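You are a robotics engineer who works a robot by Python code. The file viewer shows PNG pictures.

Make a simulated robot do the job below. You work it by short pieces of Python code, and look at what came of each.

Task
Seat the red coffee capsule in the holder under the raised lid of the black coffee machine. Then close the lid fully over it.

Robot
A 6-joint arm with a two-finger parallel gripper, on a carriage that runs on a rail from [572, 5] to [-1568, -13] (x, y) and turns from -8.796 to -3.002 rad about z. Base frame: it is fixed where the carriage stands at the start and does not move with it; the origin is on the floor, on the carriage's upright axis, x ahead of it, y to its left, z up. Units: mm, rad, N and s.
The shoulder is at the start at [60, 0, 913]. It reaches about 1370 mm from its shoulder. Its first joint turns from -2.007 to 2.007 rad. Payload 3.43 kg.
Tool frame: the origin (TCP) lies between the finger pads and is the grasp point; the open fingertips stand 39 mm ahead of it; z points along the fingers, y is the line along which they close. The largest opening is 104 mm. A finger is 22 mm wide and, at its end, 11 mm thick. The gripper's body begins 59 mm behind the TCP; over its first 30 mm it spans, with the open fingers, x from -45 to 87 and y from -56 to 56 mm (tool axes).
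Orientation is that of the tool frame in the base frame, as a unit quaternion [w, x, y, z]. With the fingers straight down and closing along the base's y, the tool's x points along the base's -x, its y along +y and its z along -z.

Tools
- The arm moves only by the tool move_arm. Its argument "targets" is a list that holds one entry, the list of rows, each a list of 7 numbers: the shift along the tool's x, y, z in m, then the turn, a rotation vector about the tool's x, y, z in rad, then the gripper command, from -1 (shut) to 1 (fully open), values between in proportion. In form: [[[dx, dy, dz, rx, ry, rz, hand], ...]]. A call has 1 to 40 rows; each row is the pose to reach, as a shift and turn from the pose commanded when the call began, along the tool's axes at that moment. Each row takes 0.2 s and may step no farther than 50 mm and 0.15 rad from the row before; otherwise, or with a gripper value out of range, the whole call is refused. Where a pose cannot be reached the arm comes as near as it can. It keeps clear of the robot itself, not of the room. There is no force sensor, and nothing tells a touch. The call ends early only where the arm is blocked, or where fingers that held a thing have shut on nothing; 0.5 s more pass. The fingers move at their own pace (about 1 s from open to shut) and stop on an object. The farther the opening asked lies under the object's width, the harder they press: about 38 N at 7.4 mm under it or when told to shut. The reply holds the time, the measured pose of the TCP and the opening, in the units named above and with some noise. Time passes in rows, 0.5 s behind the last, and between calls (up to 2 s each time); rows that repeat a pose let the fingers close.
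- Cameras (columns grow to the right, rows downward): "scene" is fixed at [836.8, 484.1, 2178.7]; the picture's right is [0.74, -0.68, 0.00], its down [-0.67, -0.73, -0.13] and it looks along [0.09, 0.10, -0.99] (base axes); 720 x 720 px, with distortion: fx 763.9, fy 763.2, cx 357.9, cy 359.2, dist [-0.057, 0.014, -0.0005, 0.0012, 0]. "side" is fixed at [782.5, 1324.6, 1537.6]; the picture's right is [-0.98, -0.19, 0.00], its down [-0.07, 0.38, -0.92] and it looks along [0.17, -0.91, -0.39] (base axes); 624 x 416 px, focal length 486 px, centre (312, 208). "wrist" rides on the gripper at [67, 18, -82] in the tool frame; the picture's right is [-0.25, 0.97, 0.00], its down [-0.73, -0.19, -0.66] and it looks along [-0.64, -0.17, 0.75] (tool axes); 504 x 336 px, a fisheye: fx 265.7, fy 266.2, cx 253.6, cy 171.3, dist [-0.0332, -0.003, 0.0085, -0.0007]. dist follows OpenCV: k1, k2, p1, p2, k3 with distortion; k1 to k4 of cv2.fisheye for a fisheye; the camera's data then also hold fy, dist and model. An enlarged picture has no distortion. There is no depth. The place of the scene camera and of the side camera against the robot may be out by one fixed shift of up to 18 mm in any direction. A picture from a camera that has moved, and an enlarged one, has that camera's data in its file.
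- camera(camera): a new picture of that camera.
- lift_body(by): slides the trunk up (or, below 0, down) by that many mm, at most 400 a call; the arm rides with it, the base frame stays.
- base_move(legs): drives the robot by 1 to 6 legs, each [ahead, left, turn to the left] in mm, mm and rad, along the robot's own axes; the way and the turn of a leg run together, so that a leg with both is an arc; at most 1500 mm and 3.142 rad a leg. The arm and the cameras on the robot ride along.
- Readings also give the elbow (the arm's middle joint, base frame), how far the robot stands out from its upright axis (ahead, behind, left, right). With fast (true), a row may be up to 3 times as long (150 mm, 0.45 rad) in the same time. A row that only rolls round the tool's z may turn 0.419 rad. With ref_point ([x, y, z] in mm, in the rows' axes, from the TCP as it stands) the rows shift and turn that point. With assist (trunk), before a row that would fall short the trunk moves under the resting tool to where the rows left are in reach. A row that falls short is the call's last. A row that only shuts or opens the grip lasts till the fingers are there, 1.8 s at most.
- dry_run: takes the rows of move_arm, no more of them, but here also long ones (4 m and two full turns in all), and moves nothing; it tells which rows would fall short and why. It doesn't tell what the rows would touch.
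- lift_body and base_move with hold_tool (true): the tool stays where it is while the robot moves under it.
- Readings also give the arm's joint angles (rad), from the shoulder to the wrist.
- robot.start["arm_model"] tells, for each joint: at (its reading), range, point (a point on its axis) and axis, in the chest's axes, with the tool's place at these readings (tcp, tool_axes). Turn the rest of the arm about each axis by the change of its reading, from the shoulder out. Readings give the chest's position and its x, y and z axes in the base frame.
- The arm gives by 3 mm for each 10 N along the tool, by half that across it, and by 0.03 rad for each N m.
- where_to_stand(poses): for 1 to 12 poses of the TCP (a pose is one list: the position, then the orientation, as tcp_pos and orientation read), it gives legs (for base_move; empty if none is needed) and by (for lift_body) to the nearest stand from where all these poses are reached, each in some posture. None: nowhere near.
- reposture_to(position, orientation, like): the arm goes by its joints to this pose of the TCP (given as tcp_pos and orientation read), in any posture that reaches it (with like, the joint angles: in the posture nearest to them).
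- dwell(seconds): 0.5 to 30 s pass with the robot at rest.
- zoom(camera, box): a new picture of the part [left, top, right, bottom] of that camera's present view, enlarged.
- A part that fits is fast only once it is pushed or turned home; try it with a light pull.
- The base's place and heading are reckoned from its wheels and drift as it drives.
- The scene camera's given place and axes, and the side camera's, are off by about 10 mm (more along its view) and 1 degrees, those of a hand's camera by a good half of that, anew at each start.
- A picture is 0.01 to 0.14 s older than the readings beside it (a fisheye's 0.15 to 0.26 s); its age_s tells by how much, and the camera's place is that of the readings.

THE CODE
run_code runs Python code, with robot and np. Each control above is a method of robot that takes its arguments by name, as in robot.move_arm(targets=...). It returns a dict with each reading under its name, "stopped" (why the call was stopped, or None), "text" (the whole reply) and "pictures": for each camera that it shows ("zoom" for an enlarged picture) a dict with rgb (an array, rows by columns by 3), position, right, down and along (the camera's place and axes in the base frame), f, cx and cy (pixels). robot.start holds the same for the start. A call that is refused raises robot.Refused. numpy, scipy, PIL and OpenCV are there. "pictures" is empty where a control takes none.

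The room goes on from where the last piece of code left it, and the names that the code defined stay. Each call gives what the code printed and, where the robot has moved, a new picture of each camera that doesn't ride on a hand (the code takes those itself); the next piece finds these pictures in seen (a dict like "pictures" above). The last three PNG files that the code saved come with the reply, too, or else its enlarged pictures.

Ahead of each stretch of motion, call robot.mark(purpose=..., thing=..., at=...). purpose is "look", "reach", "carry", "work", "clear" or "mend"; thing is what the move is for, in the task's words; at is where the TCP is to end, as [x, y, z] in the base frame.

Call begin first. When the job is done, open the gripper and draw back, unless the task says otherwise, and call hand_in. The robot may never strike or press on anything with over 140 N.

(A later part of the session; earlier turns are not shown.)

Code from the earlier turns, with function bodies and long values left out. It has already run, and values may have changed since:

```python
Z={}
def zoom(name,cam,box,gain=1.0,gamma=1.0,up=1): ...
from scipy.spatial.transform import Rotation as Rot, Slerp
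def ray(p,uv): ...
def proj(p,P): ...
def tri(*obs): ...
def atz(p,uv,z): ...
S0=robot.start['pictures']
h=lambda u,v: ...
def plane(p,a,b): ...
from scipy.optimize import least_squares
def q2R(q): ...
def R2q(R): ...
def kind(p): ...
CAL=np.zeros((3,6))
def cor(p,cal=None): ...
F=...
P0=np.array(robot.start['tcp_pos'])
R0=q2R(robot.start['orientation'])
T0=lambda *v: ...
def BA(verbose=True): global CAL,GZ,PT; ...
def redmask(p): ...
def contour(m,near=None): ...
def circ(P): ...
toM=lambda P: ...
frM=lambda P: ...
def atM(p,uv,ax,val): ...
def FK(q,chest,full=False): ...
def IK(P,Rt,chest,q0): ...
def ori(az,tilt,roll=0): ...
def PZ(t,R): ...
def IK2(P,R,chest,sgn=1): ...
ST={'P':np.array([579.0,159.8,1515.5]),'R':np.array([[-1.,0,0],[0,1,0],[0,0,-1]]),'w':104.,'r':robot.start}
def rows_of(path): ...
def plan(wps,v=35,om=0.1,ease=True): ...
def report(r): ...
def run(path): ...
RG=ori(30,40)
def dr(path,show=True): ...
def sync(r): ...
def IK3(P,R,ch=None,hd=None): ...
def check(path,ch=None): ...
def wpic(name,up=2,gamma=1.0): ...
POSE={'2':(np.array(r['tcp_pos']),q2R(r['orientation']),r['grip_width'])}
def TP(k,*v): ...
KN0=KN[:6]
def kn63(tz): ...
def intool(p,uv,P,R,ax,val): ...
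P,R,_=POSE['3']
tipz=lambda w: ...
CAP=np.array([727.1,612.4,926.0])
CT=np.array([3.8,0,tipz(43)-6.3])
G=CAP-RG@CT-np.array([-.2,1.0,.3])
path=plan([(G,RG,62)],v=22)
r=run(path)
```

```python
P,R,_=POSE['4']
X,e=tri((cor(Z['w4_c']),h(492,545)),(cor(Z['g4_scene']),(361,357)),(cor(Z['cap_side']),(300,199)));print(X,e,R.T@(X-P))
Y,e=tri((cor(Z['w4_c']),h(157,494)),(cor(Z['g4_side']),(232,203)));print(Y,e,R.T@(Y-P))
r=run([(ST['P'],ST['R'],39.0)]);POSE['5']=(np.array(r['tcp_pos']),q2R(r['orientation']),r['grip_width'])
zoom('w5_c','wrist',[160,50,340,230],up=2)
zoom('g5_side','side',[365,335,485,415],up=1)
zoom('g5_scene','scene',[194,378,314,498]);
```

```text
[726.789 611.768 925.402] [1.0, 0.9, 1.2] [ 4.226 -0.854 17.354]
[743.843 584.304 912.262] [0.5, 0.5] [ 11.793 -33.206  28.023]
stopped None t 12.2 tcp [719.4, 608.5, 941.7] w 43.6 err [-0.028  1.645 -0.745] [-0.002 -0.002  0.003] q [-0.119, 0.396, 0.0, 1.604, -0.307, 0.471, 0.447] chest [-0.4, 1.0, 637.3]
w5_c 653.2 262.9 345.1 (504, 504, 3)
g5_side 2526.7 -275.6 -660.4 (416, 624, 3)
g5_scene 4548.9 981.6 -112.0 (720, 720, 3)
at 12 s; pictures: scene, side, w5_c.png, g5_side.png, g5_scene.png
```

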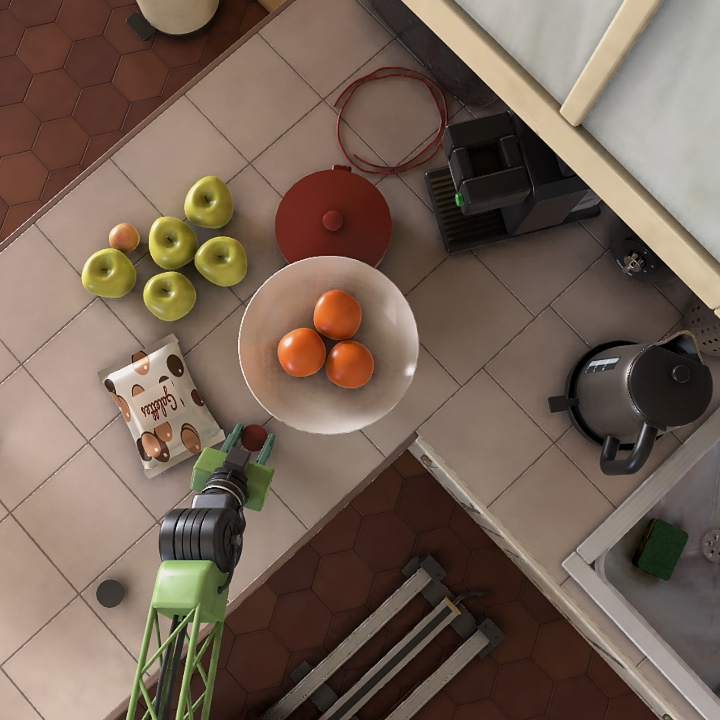

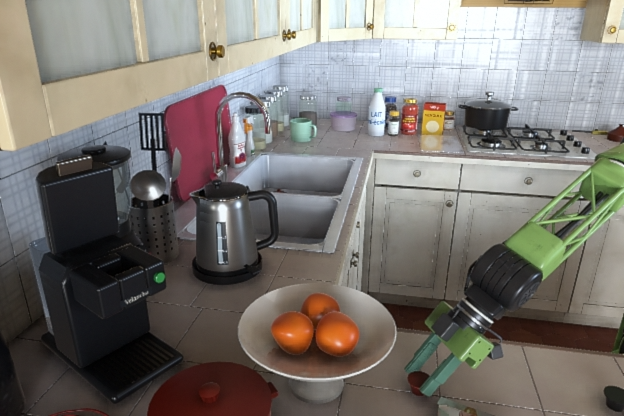

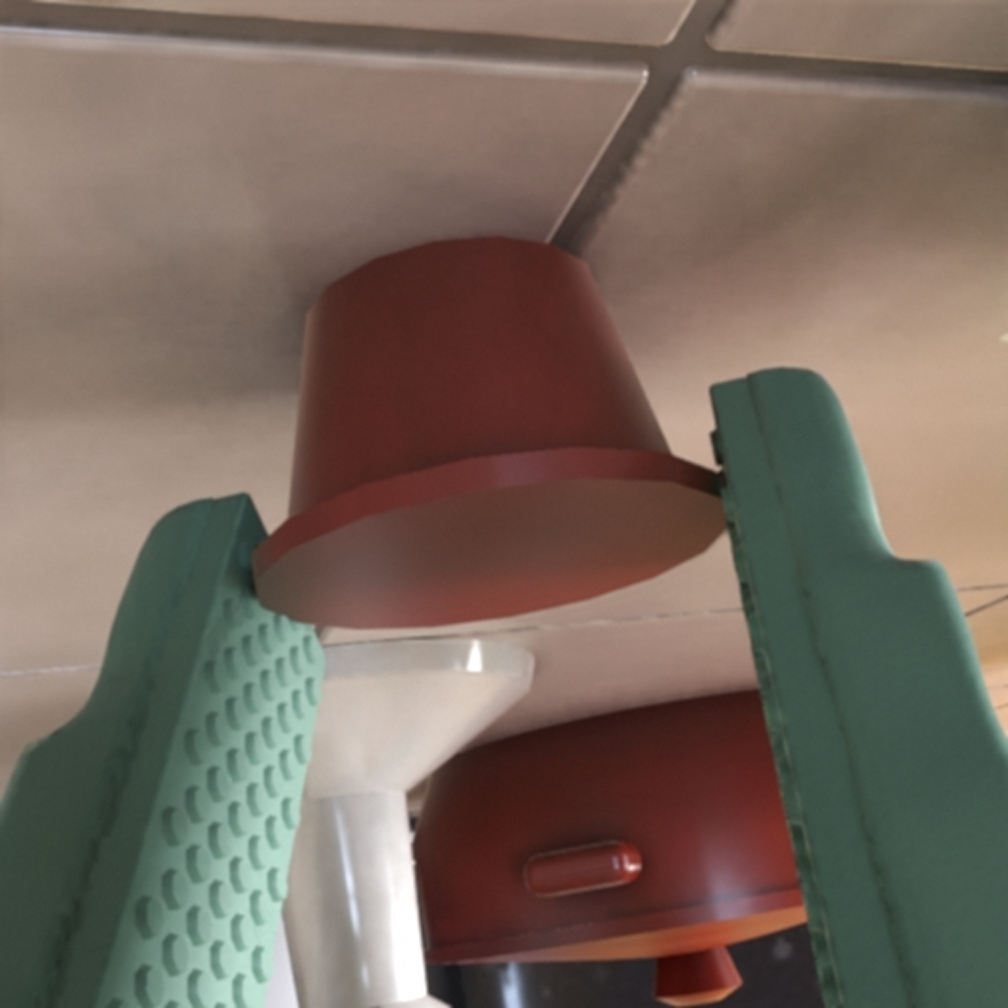

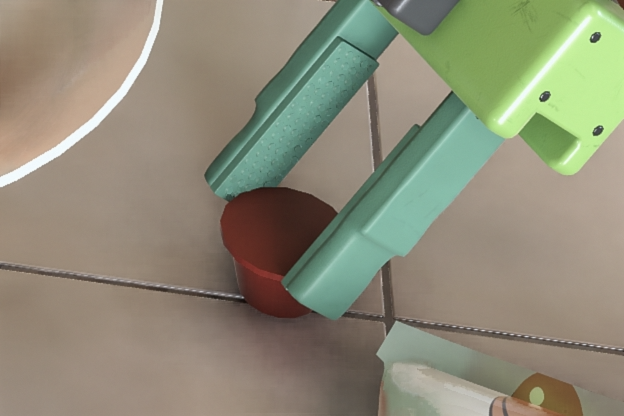

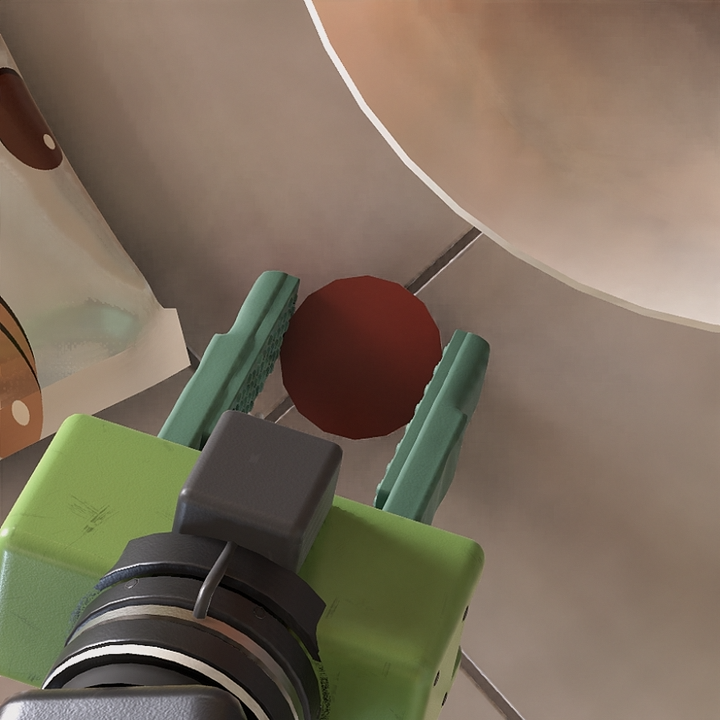

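```python
P,R,_=POSE['5']
for ob in ([('w5_c',h(248,492)),('g5_side',None)],[('w5_c',h(327,655)),('g5_side',(215,191)),('g5_scene',(456,330))],[('g5_side',(282,283)),('g5_scene',(300,278))],[('w5_c',h(491,562)),('g5_scene',(361,358)),('g5_side',(286,232))]):
    ob=[(cor(Z[a]),b) for a,b in ob if b]
    if len(ob)>1:
        Y,e=tri(*ob);print(Y,e,R.T@(Y-P))
print(intool(Z['w5_c'],h(248,492),P,R,0,11),intool(Z['w5_c'],h(710,386),P,R,0,11))
P,R,_=POSE['4']
print(intool(Z['w4_c'],h(157,494),P,R,0,11),intool(Z['w4_c'],h(818,340),P,R,0,11))
Y,e=tri((cor(Z['g4_side']),(291,315)),(cor(Z['g4_scene']),(268,258)));print(R.T@(Y-P),e)
```

```text
[750.881 600.131 929.079] [1.1, 1.2, 0.5] [ -9.595 -22.995  24.486]
[728.889 638.946 929.902] [0.3, 0.3] [-10.259  21.619  24.157]
[726.907 611.7   926.706] [0.5, 0.6, 0.5] [ 3.46  -1.019 16.685]
[ 11.    -23.482  26.444] [11.    21.    26.725]
[ 11.    -33.756  30.208] [11.    31.401 30.75 ]
[-9.992 32.091 28.042] [0.3, 0.3]
at 12 s; pictures: none, as the robot has not moved
```

```python
HC=np.mean([PT[k] for k in('hFL','hFR','hBL','hBR')],0);print(HC)
POCK=frM((-3,-0.7,0));CT=np.array([3.5,-0.5,16.7])
for cx in (380,420,460):
    ch=[cx,4,637]
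    print(cx,IK3(POCK+[0,0,13]-ori(25,40)@CT,ori(25,40),ch),IK3(frM((115,0,168))-14*ori(52,86)[:,2],ori(52,86),ch),IK3(frM((-50,0,40))-14*ori(52,50)[:,2],ori(52,50),ch))
robot.mark(purpose='carry',thing='red coffee capsule',at=(POCK+[0,0,13]-RG@CT).tolist())
path=plan([(ST['P']+[-5,-1,140],RG,39),(ST['P']+[15,3,255],RG,39)],v=35);check(path)
if 'every' in dr(path):
    r=run(path);POSE['6']=(np.array(r['tcp_pos']),q2R(r['orientation']),r['grip_width'])
    zoom('w6_c','wrist',[160,50,340,230],up=2,gamma=.7)
```

```text
[1247.445  667.507 1126.161]
380 [-0.071  0.651  0.     0.665 -0.18   1.15   0.273] [ 0.154  0.606  0.     0.775  1.058  0.508 -1.031] [-0.034  0.536  0.     0.903  0.253  0.862 -0.33 ]
420 [-0.1    0.574  0.     0.818 -0.208  1.081  0.321] [ 0.133  0.527  0.     0.926  1.16   0.457 -1.149] [-0.064  0.474  0.     1.017  0.235  0.804 -0.308]
460 [-0.132  0.511  0.     0.938 -0.237  1.033  0.371] [ 0.109  0.459  0.     1.049  1.25   0.415 -1.251] [-0.096  0.418  0.     1.114  0.21   0.757 -0.276]
rows 10 min [-0.119  0.35   0.     1.045 -0.295  0.493  0.238] max [-0.105  0.396  0.     1.592 -0.154  1.019  0.427] step [0.005 0.016 0.    0.094 0.025 0.077 0.029]
every row is in reach
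stopped None t 14.7 tcp [733.8, 609.3, 1196.7] w 43.6 err [-0.628 -0.555 -0.745] [-0.001  0.002  0.003] q [-0.108, 0.396, 0.0, 1.044, -0.155, 1.018, 0.244] chest [-0.4, 1.0, 637.3]
w6_c 653.2 262.9 345.1 (504, 504, 3)
at 15 s; pictures: scene, side, w6_c.png
```

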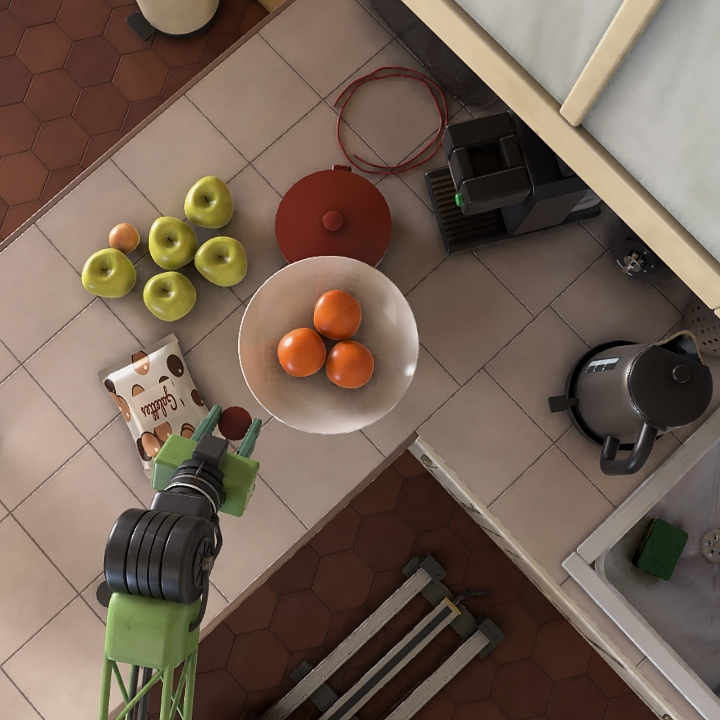

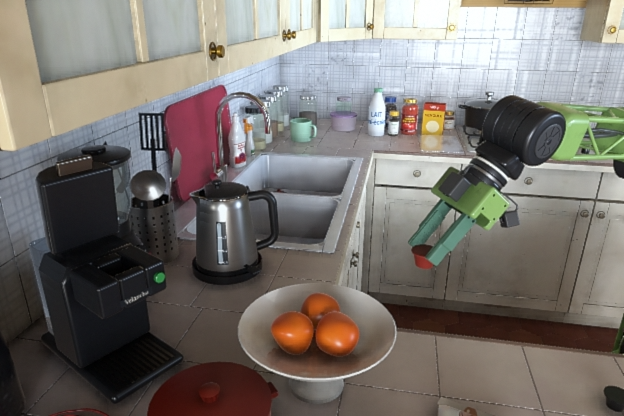

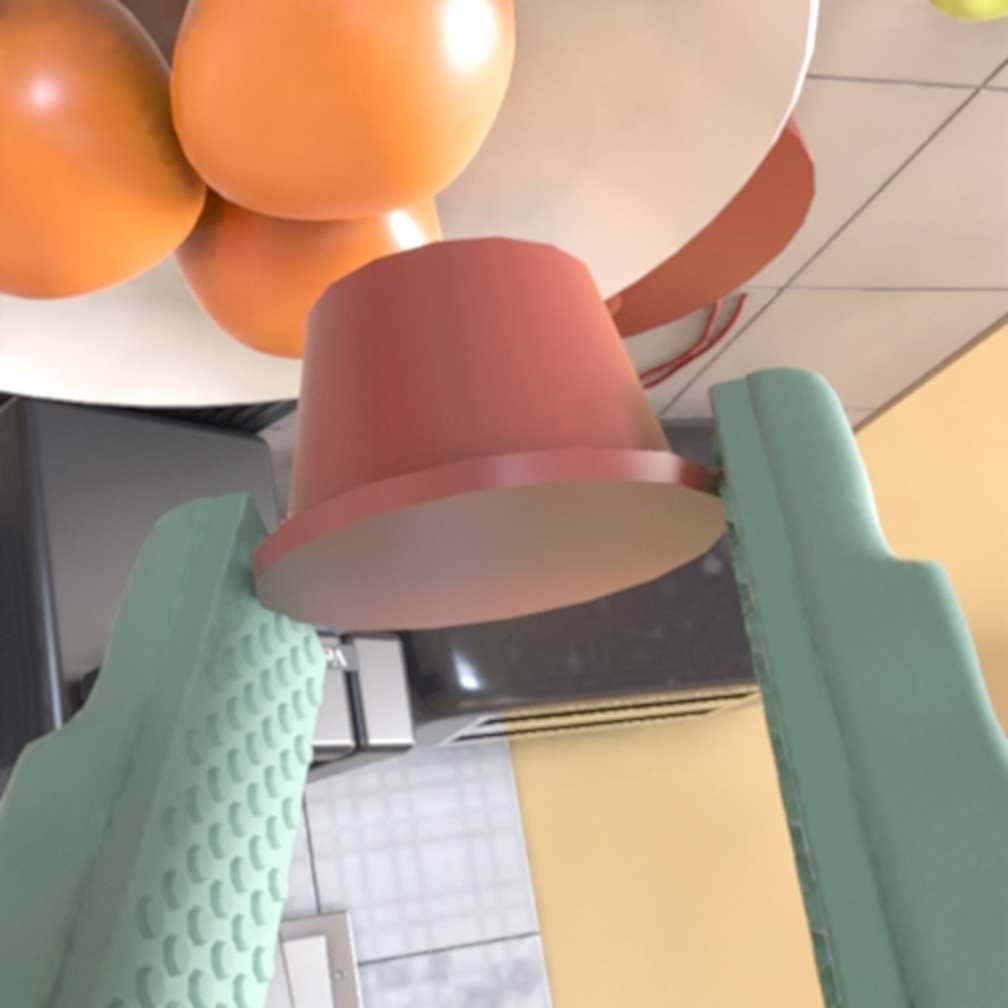

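```python
hd=ST['r']['robot x, y, heading'][2]-0.0084
old=np.array(ST['r']['robot x, y, heading'])
r=robot.base_move(legs=[[float(400*np.cos(hd)),float(-400*np.sin(hd)),0]]);print(r['text'])
new=np.array(r['robot x, y, heading'])
ST['P']=ST['P']+np.r_[(new-old)[:2],0];report(r)
POSE['7']=(np.array(r['tcp_pos']),q2R(r['orientation']),r['grip_width'])
wpic('w7',gamma=.7)
zoom('g7_side','side',[40,190,250,330],up=2,gamma=.7)
zoom('g7_scene','scene',[400,110,560,270],gamma=.6);
```

```text
time: 17.3
tcp_pos: [1135.1, 614.4, 1197.6]
orientation: [0.33, -0.243, 0.908, 0.09]
grip_width: 43.6
joint angles: [-0.108, 0.396, 0.0, 1.045, -0.155, 1.016, 0.244]
elbow: [681.6, 246.6, 1258.1]
trunk travel left (down, up): [-252.0, 738.0]
robot x, y, heading: [398.2, -0.0, 0.625]
stands out: [982.0, 1875.0, 1378.0, 341.0]
chest position: [400.9, 1.7, 637.6]
chest axes: [[0.8126, 0.5828, 0.0], [-0.5828, 0.8126, 0.0], [0.0, 0.0, 1.0]]
stopped None t 17.3 tcp [1135.1, 614.4, 1197.6] w 43.6 err [-0.028  5.845  0.155] [-0.003  0.     0.002] q [-0.108, 0.396, 0.0, 1.045, -0.155, 1.016, 0.244] chest [400.9, 1.7, 637.6]
g7_side 1443.8 808.2 53.5 (416, 624, 3)
g7_scene 3389.1 -185.6 1116.1 (720, 720, 3)
at 17 s; pictures: scene, side, w7.png, g7_side.png, g7_scene.png
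```

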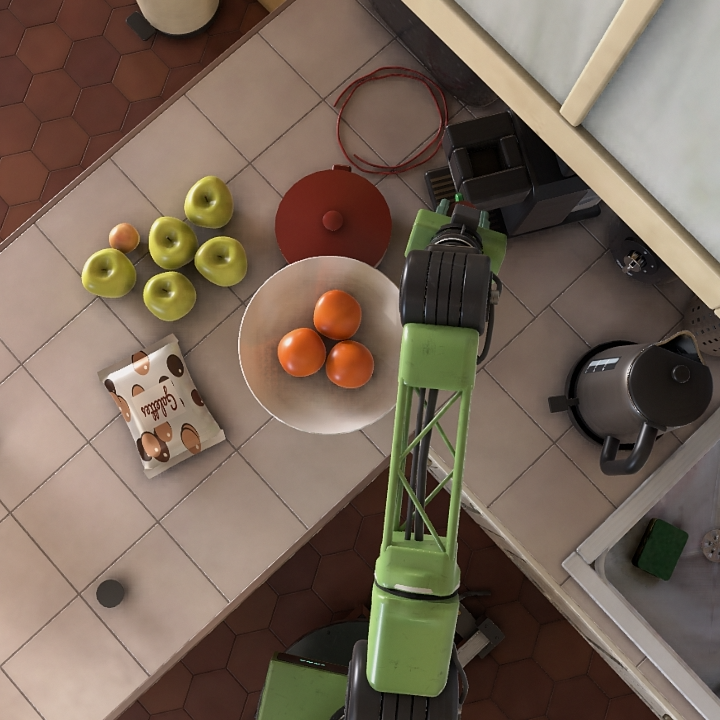

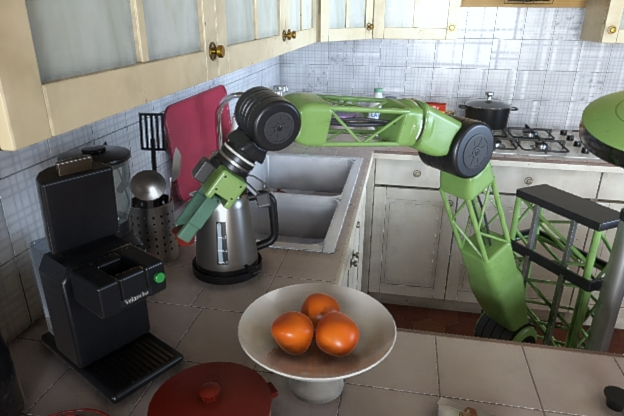

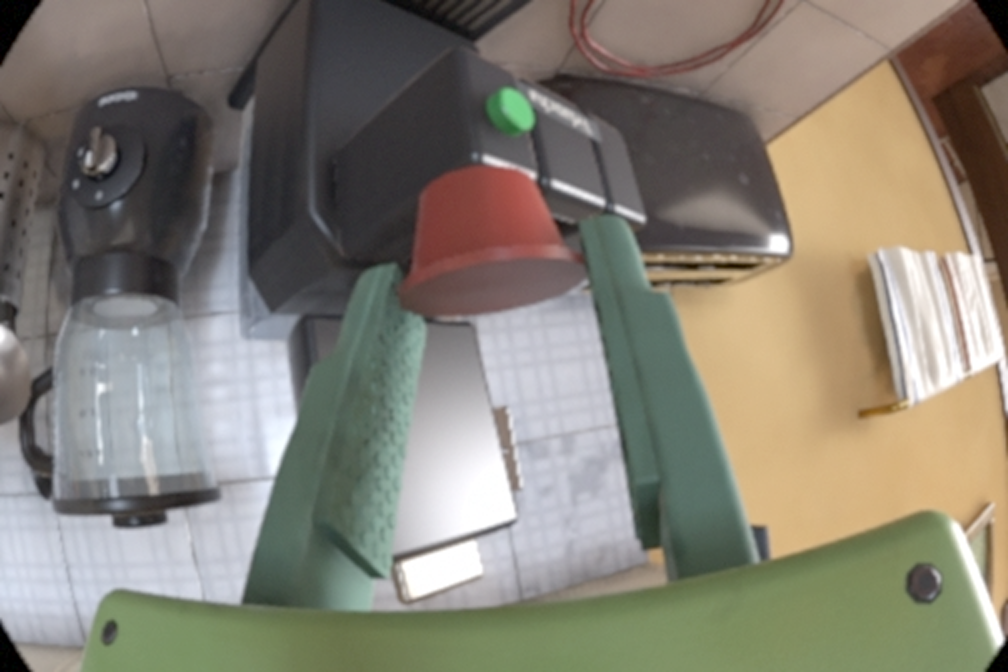

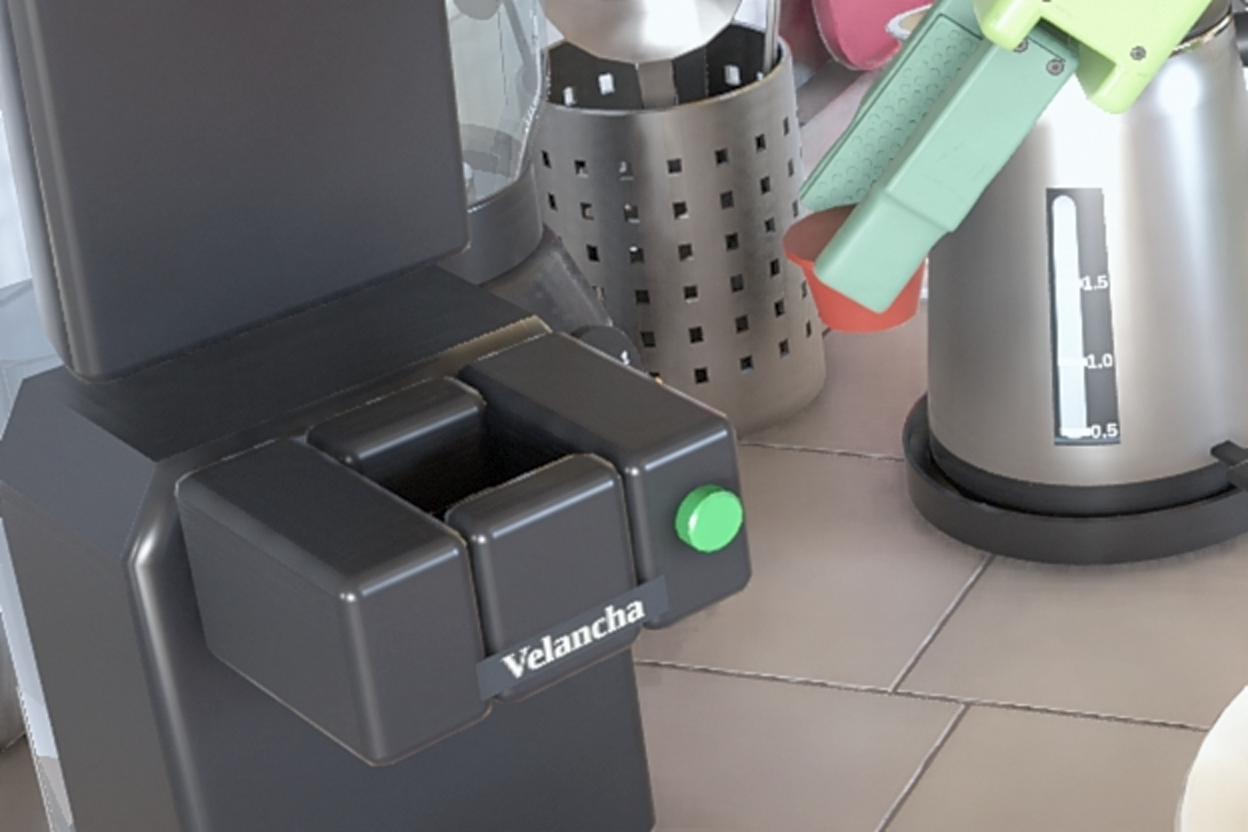

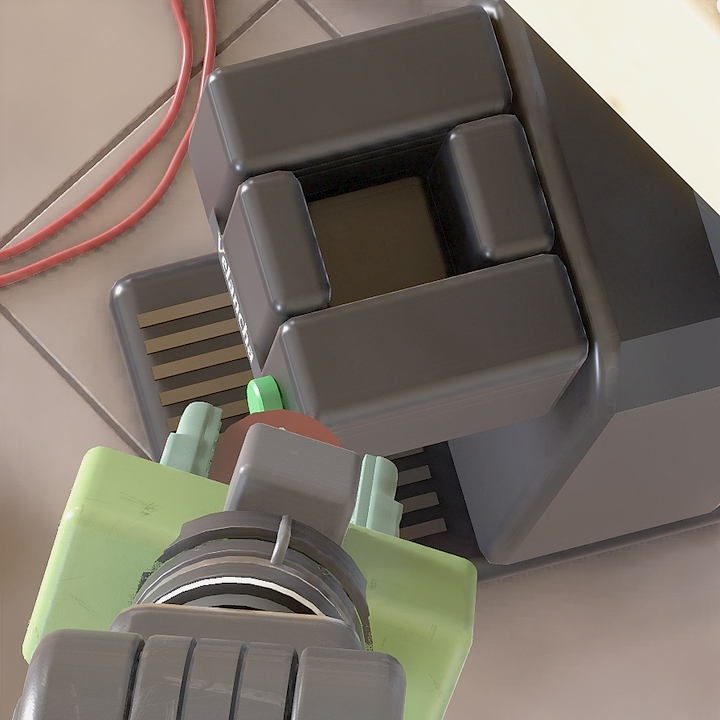

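```python
zoom('w7_h','wrist',[160,10,330,180],up=2,gamma=.6)
zoom('w7_l','wrist',[130,150,290,310],up=2,gamma=.6)
zoom('g7_side2','side',[135,195,239,264],up=2,gamma=.7);
```

```text
w7_h 644.4 279.7 481.5 (504, 504, 3)
w7_l 691.8 396.7 60.1 (504, 504, 3)
g7_side2 2915.4 1062.0 79.0 (416, 624, 3)
at 17 s; pictures: w7_h.png, w7_l.png, g7_side2.png
```

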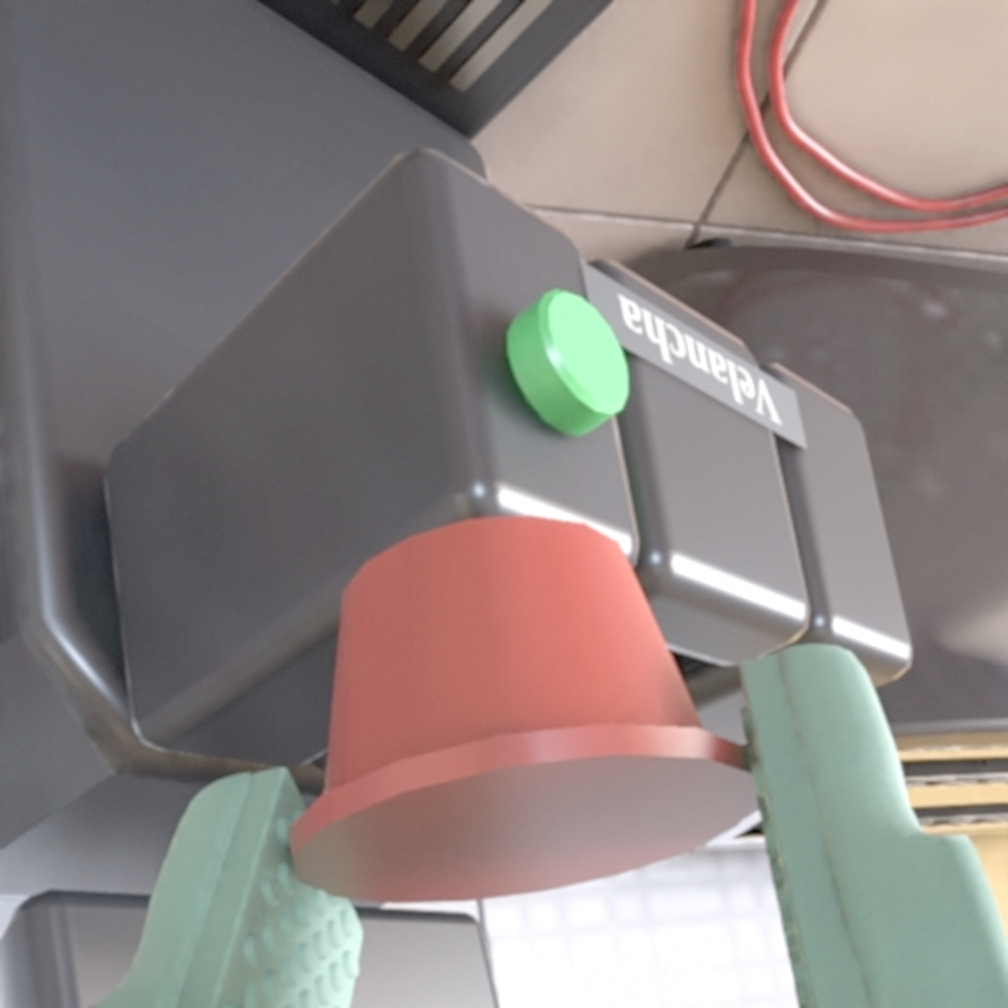

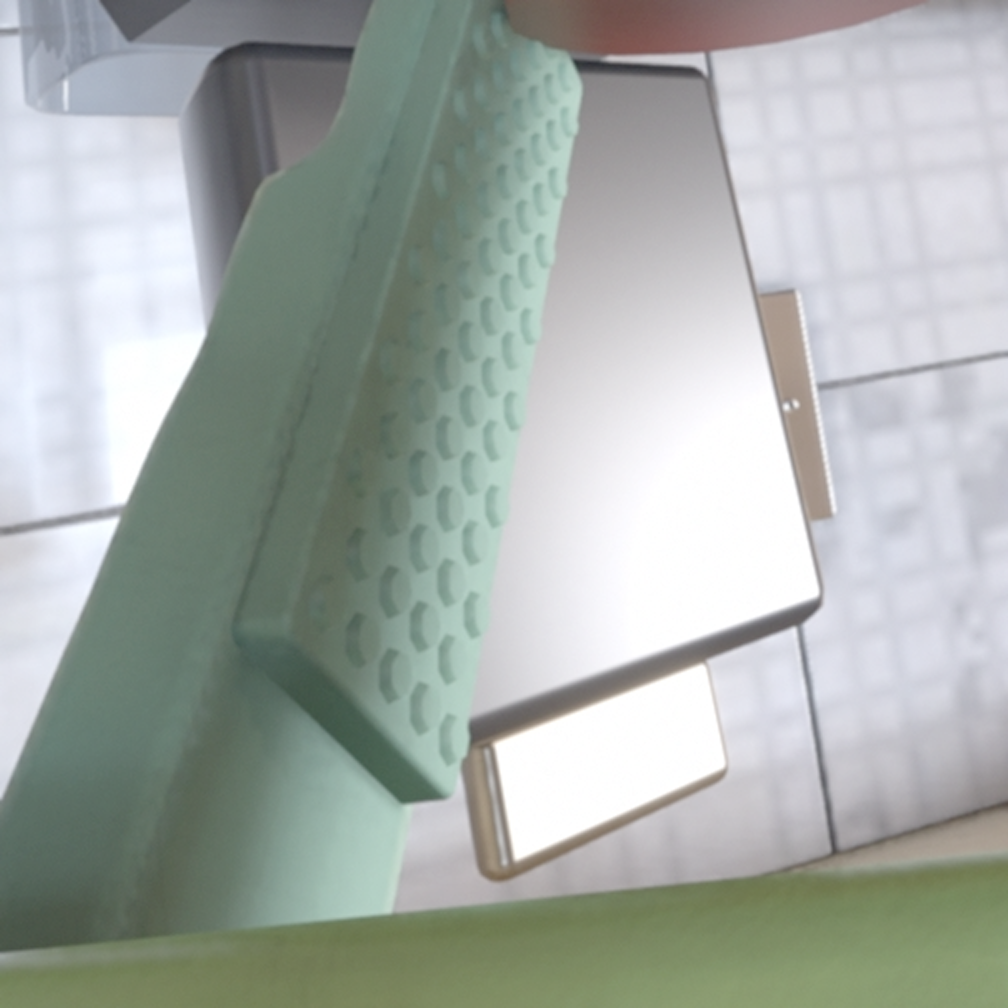

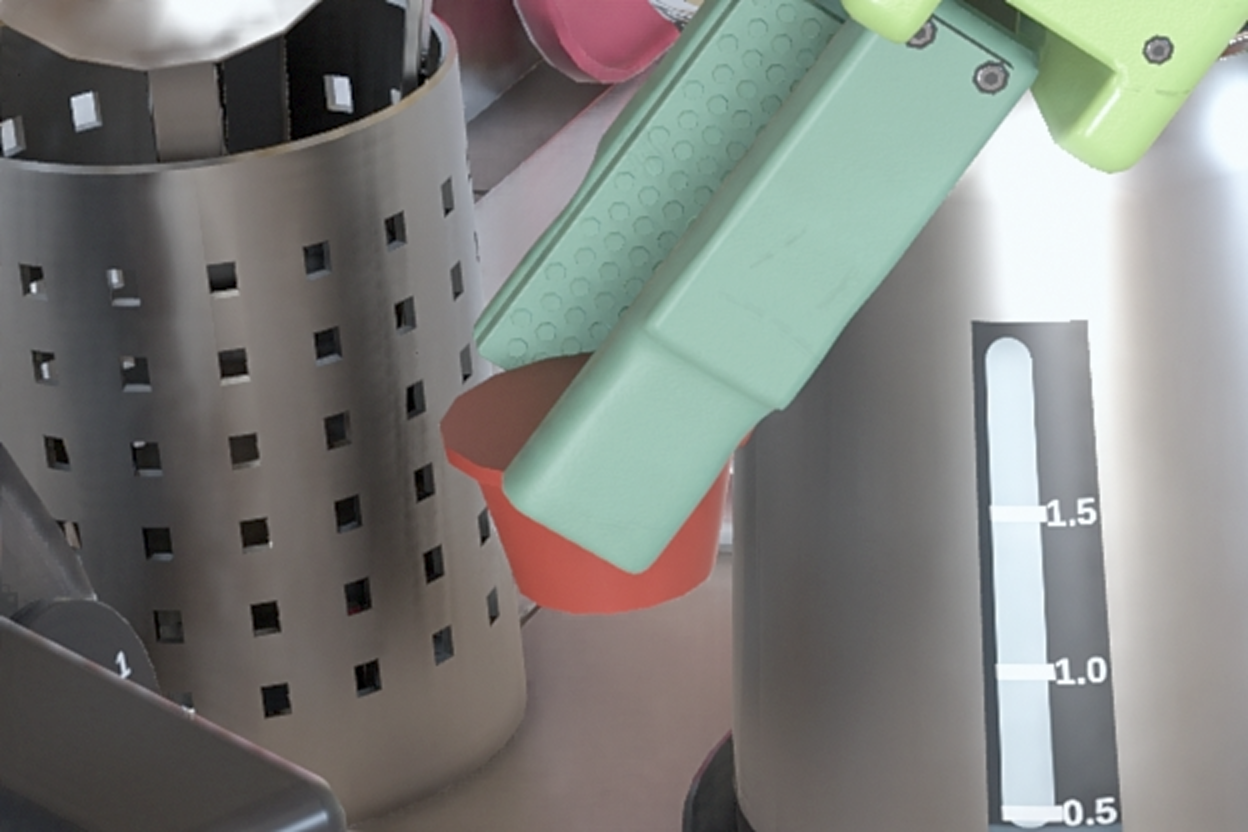

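```python
POSE['0']=(P0,R0,104.2)
picpose={}
for n,p in Z.items():
    if n[0]=='w' and n[1].isdigit(): picpose[id(p)]=n[1]
POSE['1']=(np.array([377.5,466.3,1509.7]),q2R([0.0,-0.306,0.952,0.0]),104.2)
F['button'][1].append((Z['w7_h'],h(587,354),1.5))
F['labTL']=(None,[(Z['head_side'],h(668,636),1),(Z['w7_h'],h(806,448),1),(Z['w2_m'],h(571,212),2)])
F['labBL']=(None,[(Z['head_side'],h(673,690),1),(Z['w7_h'],h(795,392),1)])
F['labBR']=(None,[(Z['head_side'],h(935,562),1),(Z['w7_h'],h(582,260),1)])
F['tabL'][1].append((Z['w7_l'],h(724,773),2));F['tabR'][1].append((Z['w7_l'],h(507,871),2))
F['lidTL'][1].append((Z['w7_l'],h(818,602),2));F['lidBL'][1].append((Z['w7_l'],h(703,74),2))
F['lidBR']=(None,[(Z['lid_side'],h(692,615),2),(Z['w7_l'],h(259,51),3)])
F['T1'][1].append((Z['w4_c'],h(677,47),2.5));F['cap'][1].append((Z['w4_c'],h(492,545),3))
for k in('hFL','hFR','hBL','hBR'): F.pop(k,None)
# tool points: name:(prior,sigma,[(pose,pic,uv,s)])
TPT={
'a104':((0,57.5,39),1,[('0','f_side',h(627,474),3)]),
'Rm104':((-11,-52,39),1,[('0','f_side',h(443,439),3),('0','w0_f',h(302,411),1.5)]),
'Lp104':((11,52,39),1,[('0','w0_f',h(579,296),1.5)]),
'Rp63':((11,-31.6,29.5),1,[('2','g2_side',h(210,679),1),('3','g3_side',h(385,339),1),('2','w2_m',h(271,145),2),('4','w4_c',h(157,494),1.5)]),
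'Rm63':((-11,-31.6,29.5),1,[('2','g2_side',h(156,640),1.5),('3','g3_side',h(329,307),1.5),('2','g2_scene',(591,217),3),('3','g3_scene',(520,330),2),('4','g4_scene',(497,332),2),('2','w2_m',h(395,383),2)]),
'Lm63':((-11,31.6,29.5),1,[('2','g2_side',h(316,729),1),('3','g3_side',h(478,467),1),('4','g4_side',(291,315),1.5),('2','g2_scene',(277,113),3),('3','g3_scene',(278,250),2),('4','g4_scene',(268,258),2)]),
'Lp63':((11,31.6,29.5),1,[('3','w3_c',h(883,745),2)]),
'Lm44':((-11,21.8,25),1,[('5','g5_side',(282,283),1.5),('5','g5_scene',(300,278),2),('7','g7_side2',h(504,474),2),('7','g7_scene',(222,409),2)]),
'Rm44':((-11,-21.8,25),1,[('5','g5_side',(215,191),2),('5','g5_scene',(456,330),2),('7','g7_side2',h(478,351),2),('7','g7_scene',(365,454),2),('5','w5_c',h(327,655),2)]),
'captop':((3.5,0,16.7),1,[('5','w5_c',h(491,562),3),('5','g5_scene',(361,358),1.5),('5','g5_side',(286,232),1.5),('7','g7_side2',h(598,416),2)]),
}
SIL=[ # (block, axis, s1, s2, pic, pts)
('L',0,+1,+1,'head_scene',[(130,144),(440,67)]),
('L',2,-1,+1,'head_scene',[(78,238),(98,166)]),
('R',0,+1,+1,'head_scene',[(270,466.5),(460,417),(530,399)]),
('F',1,+1,+1,'head_scene',[(230,325),(258,430)]),
('R',1,+1,+1,'head_scene',[(577,421),(602,506)]),
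('R',0,-1,-1,'head_scene',[(240,690),(540,613)]),
('L',0,-1,+1,'head_side',[h(450,340),h(630,448)]),
('R',0,-1,+1,'head_side',[h(900,233),h(1005,285)]),
('F',1,+1,+1,'head_side',[h(645,410),h(795,347)]),
('R',2,-1,-1,'head_side',[h(1032,325),h(1052,500)]),
('L',0,+1,-1,'head_side',[h(310,631),h(505,770)]),
('L',1,-1,-1,'head_side',[h(560,772),h(675,716)]),
('L',1,+1,+1,'head_side',[h(280,366),h(390,322)]),
('R',1,+1,+1,'head_side',[h(670,213),h(760,177)]),
('L',2,+1,+1,'head_side',[h(250,410),h(286,595)]),
('R',0,-1,-1,'w7_h',[h(140,424),h(385,168)]),
('R',1,-1,-1,'w7_h',[h(490,184),h(555,227)]),
('L',2,-1,+1,'w7_h',[h(864,435),h(908,640)]),
('R',2,+1,-1,'w7_h',[h(106,490),h(131,715)]),
('F',2,-1,+1,'w7_h',[h(777,445),h(803,595)]),
('R',2,-1,+1,'w7_h',[h(619,435),h(634,525)]),
]
POCKZ=0
def blocks(m):
    a,b,p,tf,H,r=m[4:10]
    return {'L':([-a,p,-H],[a,b,0]),'R':([-a,-b,-H],[a,-p,0]),'F':([-a,-p,-H],[-a+tf,p,0])}
MOD=np.r_[HC,-0.49,47,61.5,23.5,21,55,4.5]
def BA2(verbose=True):
    global CAL,PT,MOD,TPV,DP,corw,TRUE
    names=list(F);groups=sorted({F[n][0] for n in names if F[n][0]});pk=list(POSE);tn=list(TPT)
    X0=np.array([tri(*[(cor(p),uv) for p,uv,s in F[n][1]])[0] for n in names])
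    g0=[np.mean([X0[i,2] for i,n in enumerate(names) if F[n][0]==g]) for g in groups]
    sig=np.array([[12,12,18,.015,.015,.015]]*2+[[5,5,7,.009,.009,.009]])
    ps=np.array([.7,.7,.7,.002,.002,.002]);ds=np.array([[1.5,1.5,.3,.002],[5,5,.7,.003]])
    parts=[(CAL/sig).ravel(),g0,X0.ravel(),np.zeros(6*len(pk)),np.zeros(8),np.zeros(3*len(tn)),MOD]
    cut=np.cumsum([len(p) for p in parts])[:-1]
    def unpack(x):
        c,gz,X,dp,drf,tp,m=np.split(x,cut)
        cal=c.reshape(3,6)*sig;D=drf.reshape(2,4)*ds;T={}
        for k,e in zip(pk,dp.reshape(-1,6)*ps):
            dd=D[0] if k=='0' else (D[1] if int(k)>=7 else np.zeros(4))
            T[k]=(e[:3]+dd[:3],Rot.from_rotvec(e[3:]+[0,0,dd[3]]).as_matrix())
        cache={}
        def C(p):
            if id(p) not in cache:
                q=cor(p,cal)
                if id(p) in picpose:
                    k=picpose[id(p)];t,Rr=T[k];P=POSE[k][0]
                    q['position']=P+t+Rr@(q['position']-P)
                    for a in('right','down','along'): q[a]=Rr@q[a]
                cache[id(p)]=q
            return cache[id(p)]
        tv={n:np.array(TPT[n][0])+TPT[n][1]*e for n,e in zip(tn,tp.reshape(-1,3))}
        return cal,gz,X.reshape(-1,3),T,C,tv,m,np.r_[c,dp,drf,tp],D
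    def res(x,show=False):
        cal,gz,X,T,C,tv,m,pr,D=unpack(x);r=[pr,[(m[9]-4.5)/1.0]]
        for n,P in zip(names,X):
            g,ob=F[n];e=[(proj(C(p),P)[0]-uv)/s for p,uv,s in ob];r+=e
            if g: r.append([(P[2]-gz[groups.index(g)])/0.5])
            if show: print(n,P.round(1),np.abs(e).max().round(1))
        for n in tn:
            e=[(proj(C(Z[pn]),POSE[k][0]+T[k][0]+T[k][1]@POSE[k][1]@tv[n])[0]-uv)/s for k,pn,uv,s in TPT[n][2]];r+=e
            if show: print(n,tv[n].round(1),np.abs(e).max(1).round(1))
        Rm=Rot.from_euler('z',m[3]).as_matrix();B=blocks(m)
        for b,ax,s1,s2,pn,pts in SIL:
            lo,hi=B[b];o2=[i for i in range(3) if i!=ax]
            c=np.array([hi[i]-m[9] if s>0 else lo[i]+m[9] for i,s in zip(o2,(s1,s2))]);e=[]
            for uv in pts:
                o,d=ray(C(Z[pn]),uv);o=((o-m[:3])@Rm)[o2];d=(d@Rm)[o2];d/=np.linalg.norm(d)
                n=np.array([-d[1],d[0]]);n*=np.sign(n@[s1,s2]);e.append(((o-c)@n-m[9])/0.35)
            r.append(e)
            if show: print(b,ax,s1,s2,pn,np.round(e,1))
        return np.concatenate(r)
    s=least_squares(res,np.concatenate(parts),loss='soft_l1',f_scale=2,x_scale='jac',max_nfev=25)
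    CAL,gz,X,T,corw,TPV,MOD,_,D=unpack(s.x);PT=dict(zip(names,X));DP=T
    if verbose: res(s.x,True)
    print('cost',s.cost,'\n',CAL,'\nmodel',MOD,'\ndrift',D,{k:v[0].round(1).tolist() for k,v in T.items()})
BA2()
```

```text
T1 [691.  619.2 901. ] 2.2
T2 [519.3 618.2 901.1] 0.2
T3 [348.7 616.3 901.1] 0.5
T4 [517.8 793.6 901.2] 0.0
T5 [347.9 790.  901.2] 1.7
T6 [515.4 967.6 901.2] 1.0
K1 [1084.4  279.7  901.1] 0.4
K2 [1236.8  450.8  901.4] 1.1
K3 [1205.6  451.9  901.2] 0.8
cap [727.5 612.6 925.7] 0.7
dcap [395.5 581.9 925.9] 2.1
kknob [1227.1  268.9 1140.8] 0.6
sink [956.9 131.1 905.3] 0.4
button [1180.7  654.  1103. ] 0.5
pk1 [692.  642.6 922.5] 0.5
pk2 [698.8 656.7 920.5] 0.2
tabL [1336.   653.8 1295.9] 0.6
tabR [1309.2  605.5 1295.7] 0.3
lidTL [1346.1  683.4 1268.2] 0.9
lidBL [1357.6  678.9 1142.3] 0.7
labTL [1221.3  715.2 1088.6] 0.5
labBL [1221.8  715.8 1076.5] 0.3
labBR [1194.2  662.8 1076.4] 0.3
lidBR [1300.5  577.4 1143.3] 0.2
a104 [ 0.2 57.5 38.9] [0.2]
Rm104 [-11.2 -52.2  39.2] [0.3 0.3]
Lp104 [10.8 53.3 38.6] [1.2]
Rp63 [ 10.8 -32.5  29.1] [0.2 0.4 1.6 3.5]
Rm63 [-11.3 -32.5  29.4] [1.5 1.2 0.7 0.5 1.2 0.9]
Lm63 [-10.5  32.5  29.4] [0.6 0.5 1.9 0.5 0.7 0.6]
Lp63 [10.3 32.3 29.1] [0.3]
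Lm44 [-10.3  22.1  25. ] [0.8 0.7 0.6 0.2]
Rm44 [-10.  -22.6  25.3] [1.2 0.1 0.1 0.7 0.8]
captop [ 3.  -0.5 17.5] [1.  0.3 0.1 0.6]
L 0 1 1 head_scene [0.5 0.2]
L 2 -1 1 head_scene [ 0.  -0.3]
R 0 1 1 head_scene [-0.9  0.   0.2]
F 1 1 1 head_scene [ 0.1 -1.6]
R 1 1 1 head_scene [0.7 0.4]
R 0 -1 -1 head_scene [ 0.5 -0. ]
L 0 -1 1 head_side [-0.1  0.1]
R 0 -1 1 head_side [-0.7  0.1]
F 1 1 1 head_side [1.8 0.8]
R 2 -1 -1 head_side [ 0.8 -0.2]
L 0 1 -1 head_side [0.  0.4]
L 1 -1 -1 head_side [0.  0.5]
L 1 1 1 head_side [-0.2  0. ]
R 1 1 1 head_side [-0.9 -0.7]
L 2 1 1 head_side [-1.2  0.4]
R 0 -1 -1 w7_h [-1.  -0.1]
R 1 -1 -1 w7_h [ 0.2 -0.4]
L 2 -1 1 w7_h [ 0.3 -0.5]
R 2 1 -1 w7_h [0.1 0. ]
F 2 -1 1 w7_h [ 0.9 -1.7]
R 2 -1 1 w7_h [ 0.7 -0.1]
cost 50.88981216445741 
 [[-2.598  9.564 23.648 -0.006  0.001 -0.006]
 [-3.948 -3.76  11.43   0.003 -0.003 -0.01 ]
 [ 2.641 -1.939 -0.543  0.003  0.002 -0.004]] 
model [1250.323  666.967 1126.782   -0.48    46.759   61.411   24.032   20.174   58.684    4.688] 
drift [[ 0.132 -0.402  0.052  0.001]
 [ 0.37   1.09  -0.113 -0.001]] {'2': [-0.1, -0.0, -0.5], '3': [-0.0, -0.2, -0.6], '4': [-0.1, -0.0, 0.8], '5': [0.1, 0.1, 0.1], '6': [-0.0, 0.0, -0.0], '7': [0.4, 1.1, -0.2], '0': [0.2, -0.5, 0.3], '1': [0.1, 0.2, 0.1]}
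at 17 s; pictures: none, as the robot has not moved
```

```python
HC=MOD[:3].copy();psi=MOD[3];MR=Rot.from_euler('z',psi).as_matrix()
print('floor corner',atM(cor(Z['head_scene']),(386,290),1,24.0))
n1,c1=plane(cor(S0['scene']),(402,0),(719,313));n2,c2=plane(cor(Z['cab_side']),h(55,568),h(790,303))
for y in (300,600,800): print('cab edge',np.linalg.solve(np.array([n1,n2,[0,1,0]]),[c1,c2,y]))
for k in('tabL','tabR','lidTL','lidBL','lidBR','button'): print(k,toM(PT[k]))
POCK=frM((-2.6,0,0));CT=TPV['captop'].copy()
# commanded pose now: measured less the small standing offset seen so far
ST['P']=POSE['7'][0]-np.array([-0.3,0.5,-0.5]);OFF=DP['7'][0]+np.array([-0.3,0.5,-0.5])
HOV=POCK+[0,0,33]-RG@CT-OFF
path=plan([(HOV+[-30,-14,9],RG,39),(HOV,RG,39)],v=25);check(path)
if 'every' in dr(path):
    r=run(path);POSE['8']=(np.array(r['tcp_pos']),q2R(r['orientation']),r['grip_width'])
    zoom('w8_h','wrist',[140,0,360,200],up=2,gamma=.6)
    zoom('g8_side','side',[66,222,170,291],up=2,gamma=.6)
    zoom('g8_scene','scene',[430,100,550,220],gamma=.6)
```

```text
floor corner [ 22.543  24.    -40.59 ]
cab edge [1205.113  300.    1388.454]
cab edge [1199.137  600.    1390.352]
cab edge [1195.153  800.    1391.618]
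tabL [ 82.078  27.834 169.11 ]
tabR [ 80.626 -27.365 168.926]
lidTL [ 77.383  58.784 141.458]
lidBL [89.651 60.033 15.475]
lidBR [ 85.85  -56.296  16.475]
button [-55.808 -43.67  -23.748]
rows 7 min [-0.103  0.413  0.     0.666 -0.153  1.03   0.177] max [-0.068  0.627  0.     1.016 -0.118  1.161  0.237] step [0.008 0.048 0.    0.08  0.008 0.031 0.013]
every row is in reach
stopped None t 19.3 tcp [1239.8, 662.1, 1174.9] w 43.6 err [-0.146 -0.455 -0.913] [-0.003  0.     0.002] q [-0.07, 0.621, 0.0, 0.679, -0.117, 1.152, 0.18] chest [402.2, 2.5, 637.7]
w8_h 470.3 261.6 421.4 (504, 504, 3)
g8_side 2915.4 1476.0 -83.0 (416, 624, 3)
g8_scene 4502.7 -423.7 1542.5 (720, 720, 3)
at 19 s; pictures: scene, side, w8_h.png, g8_side.png, g8_scene.png
```

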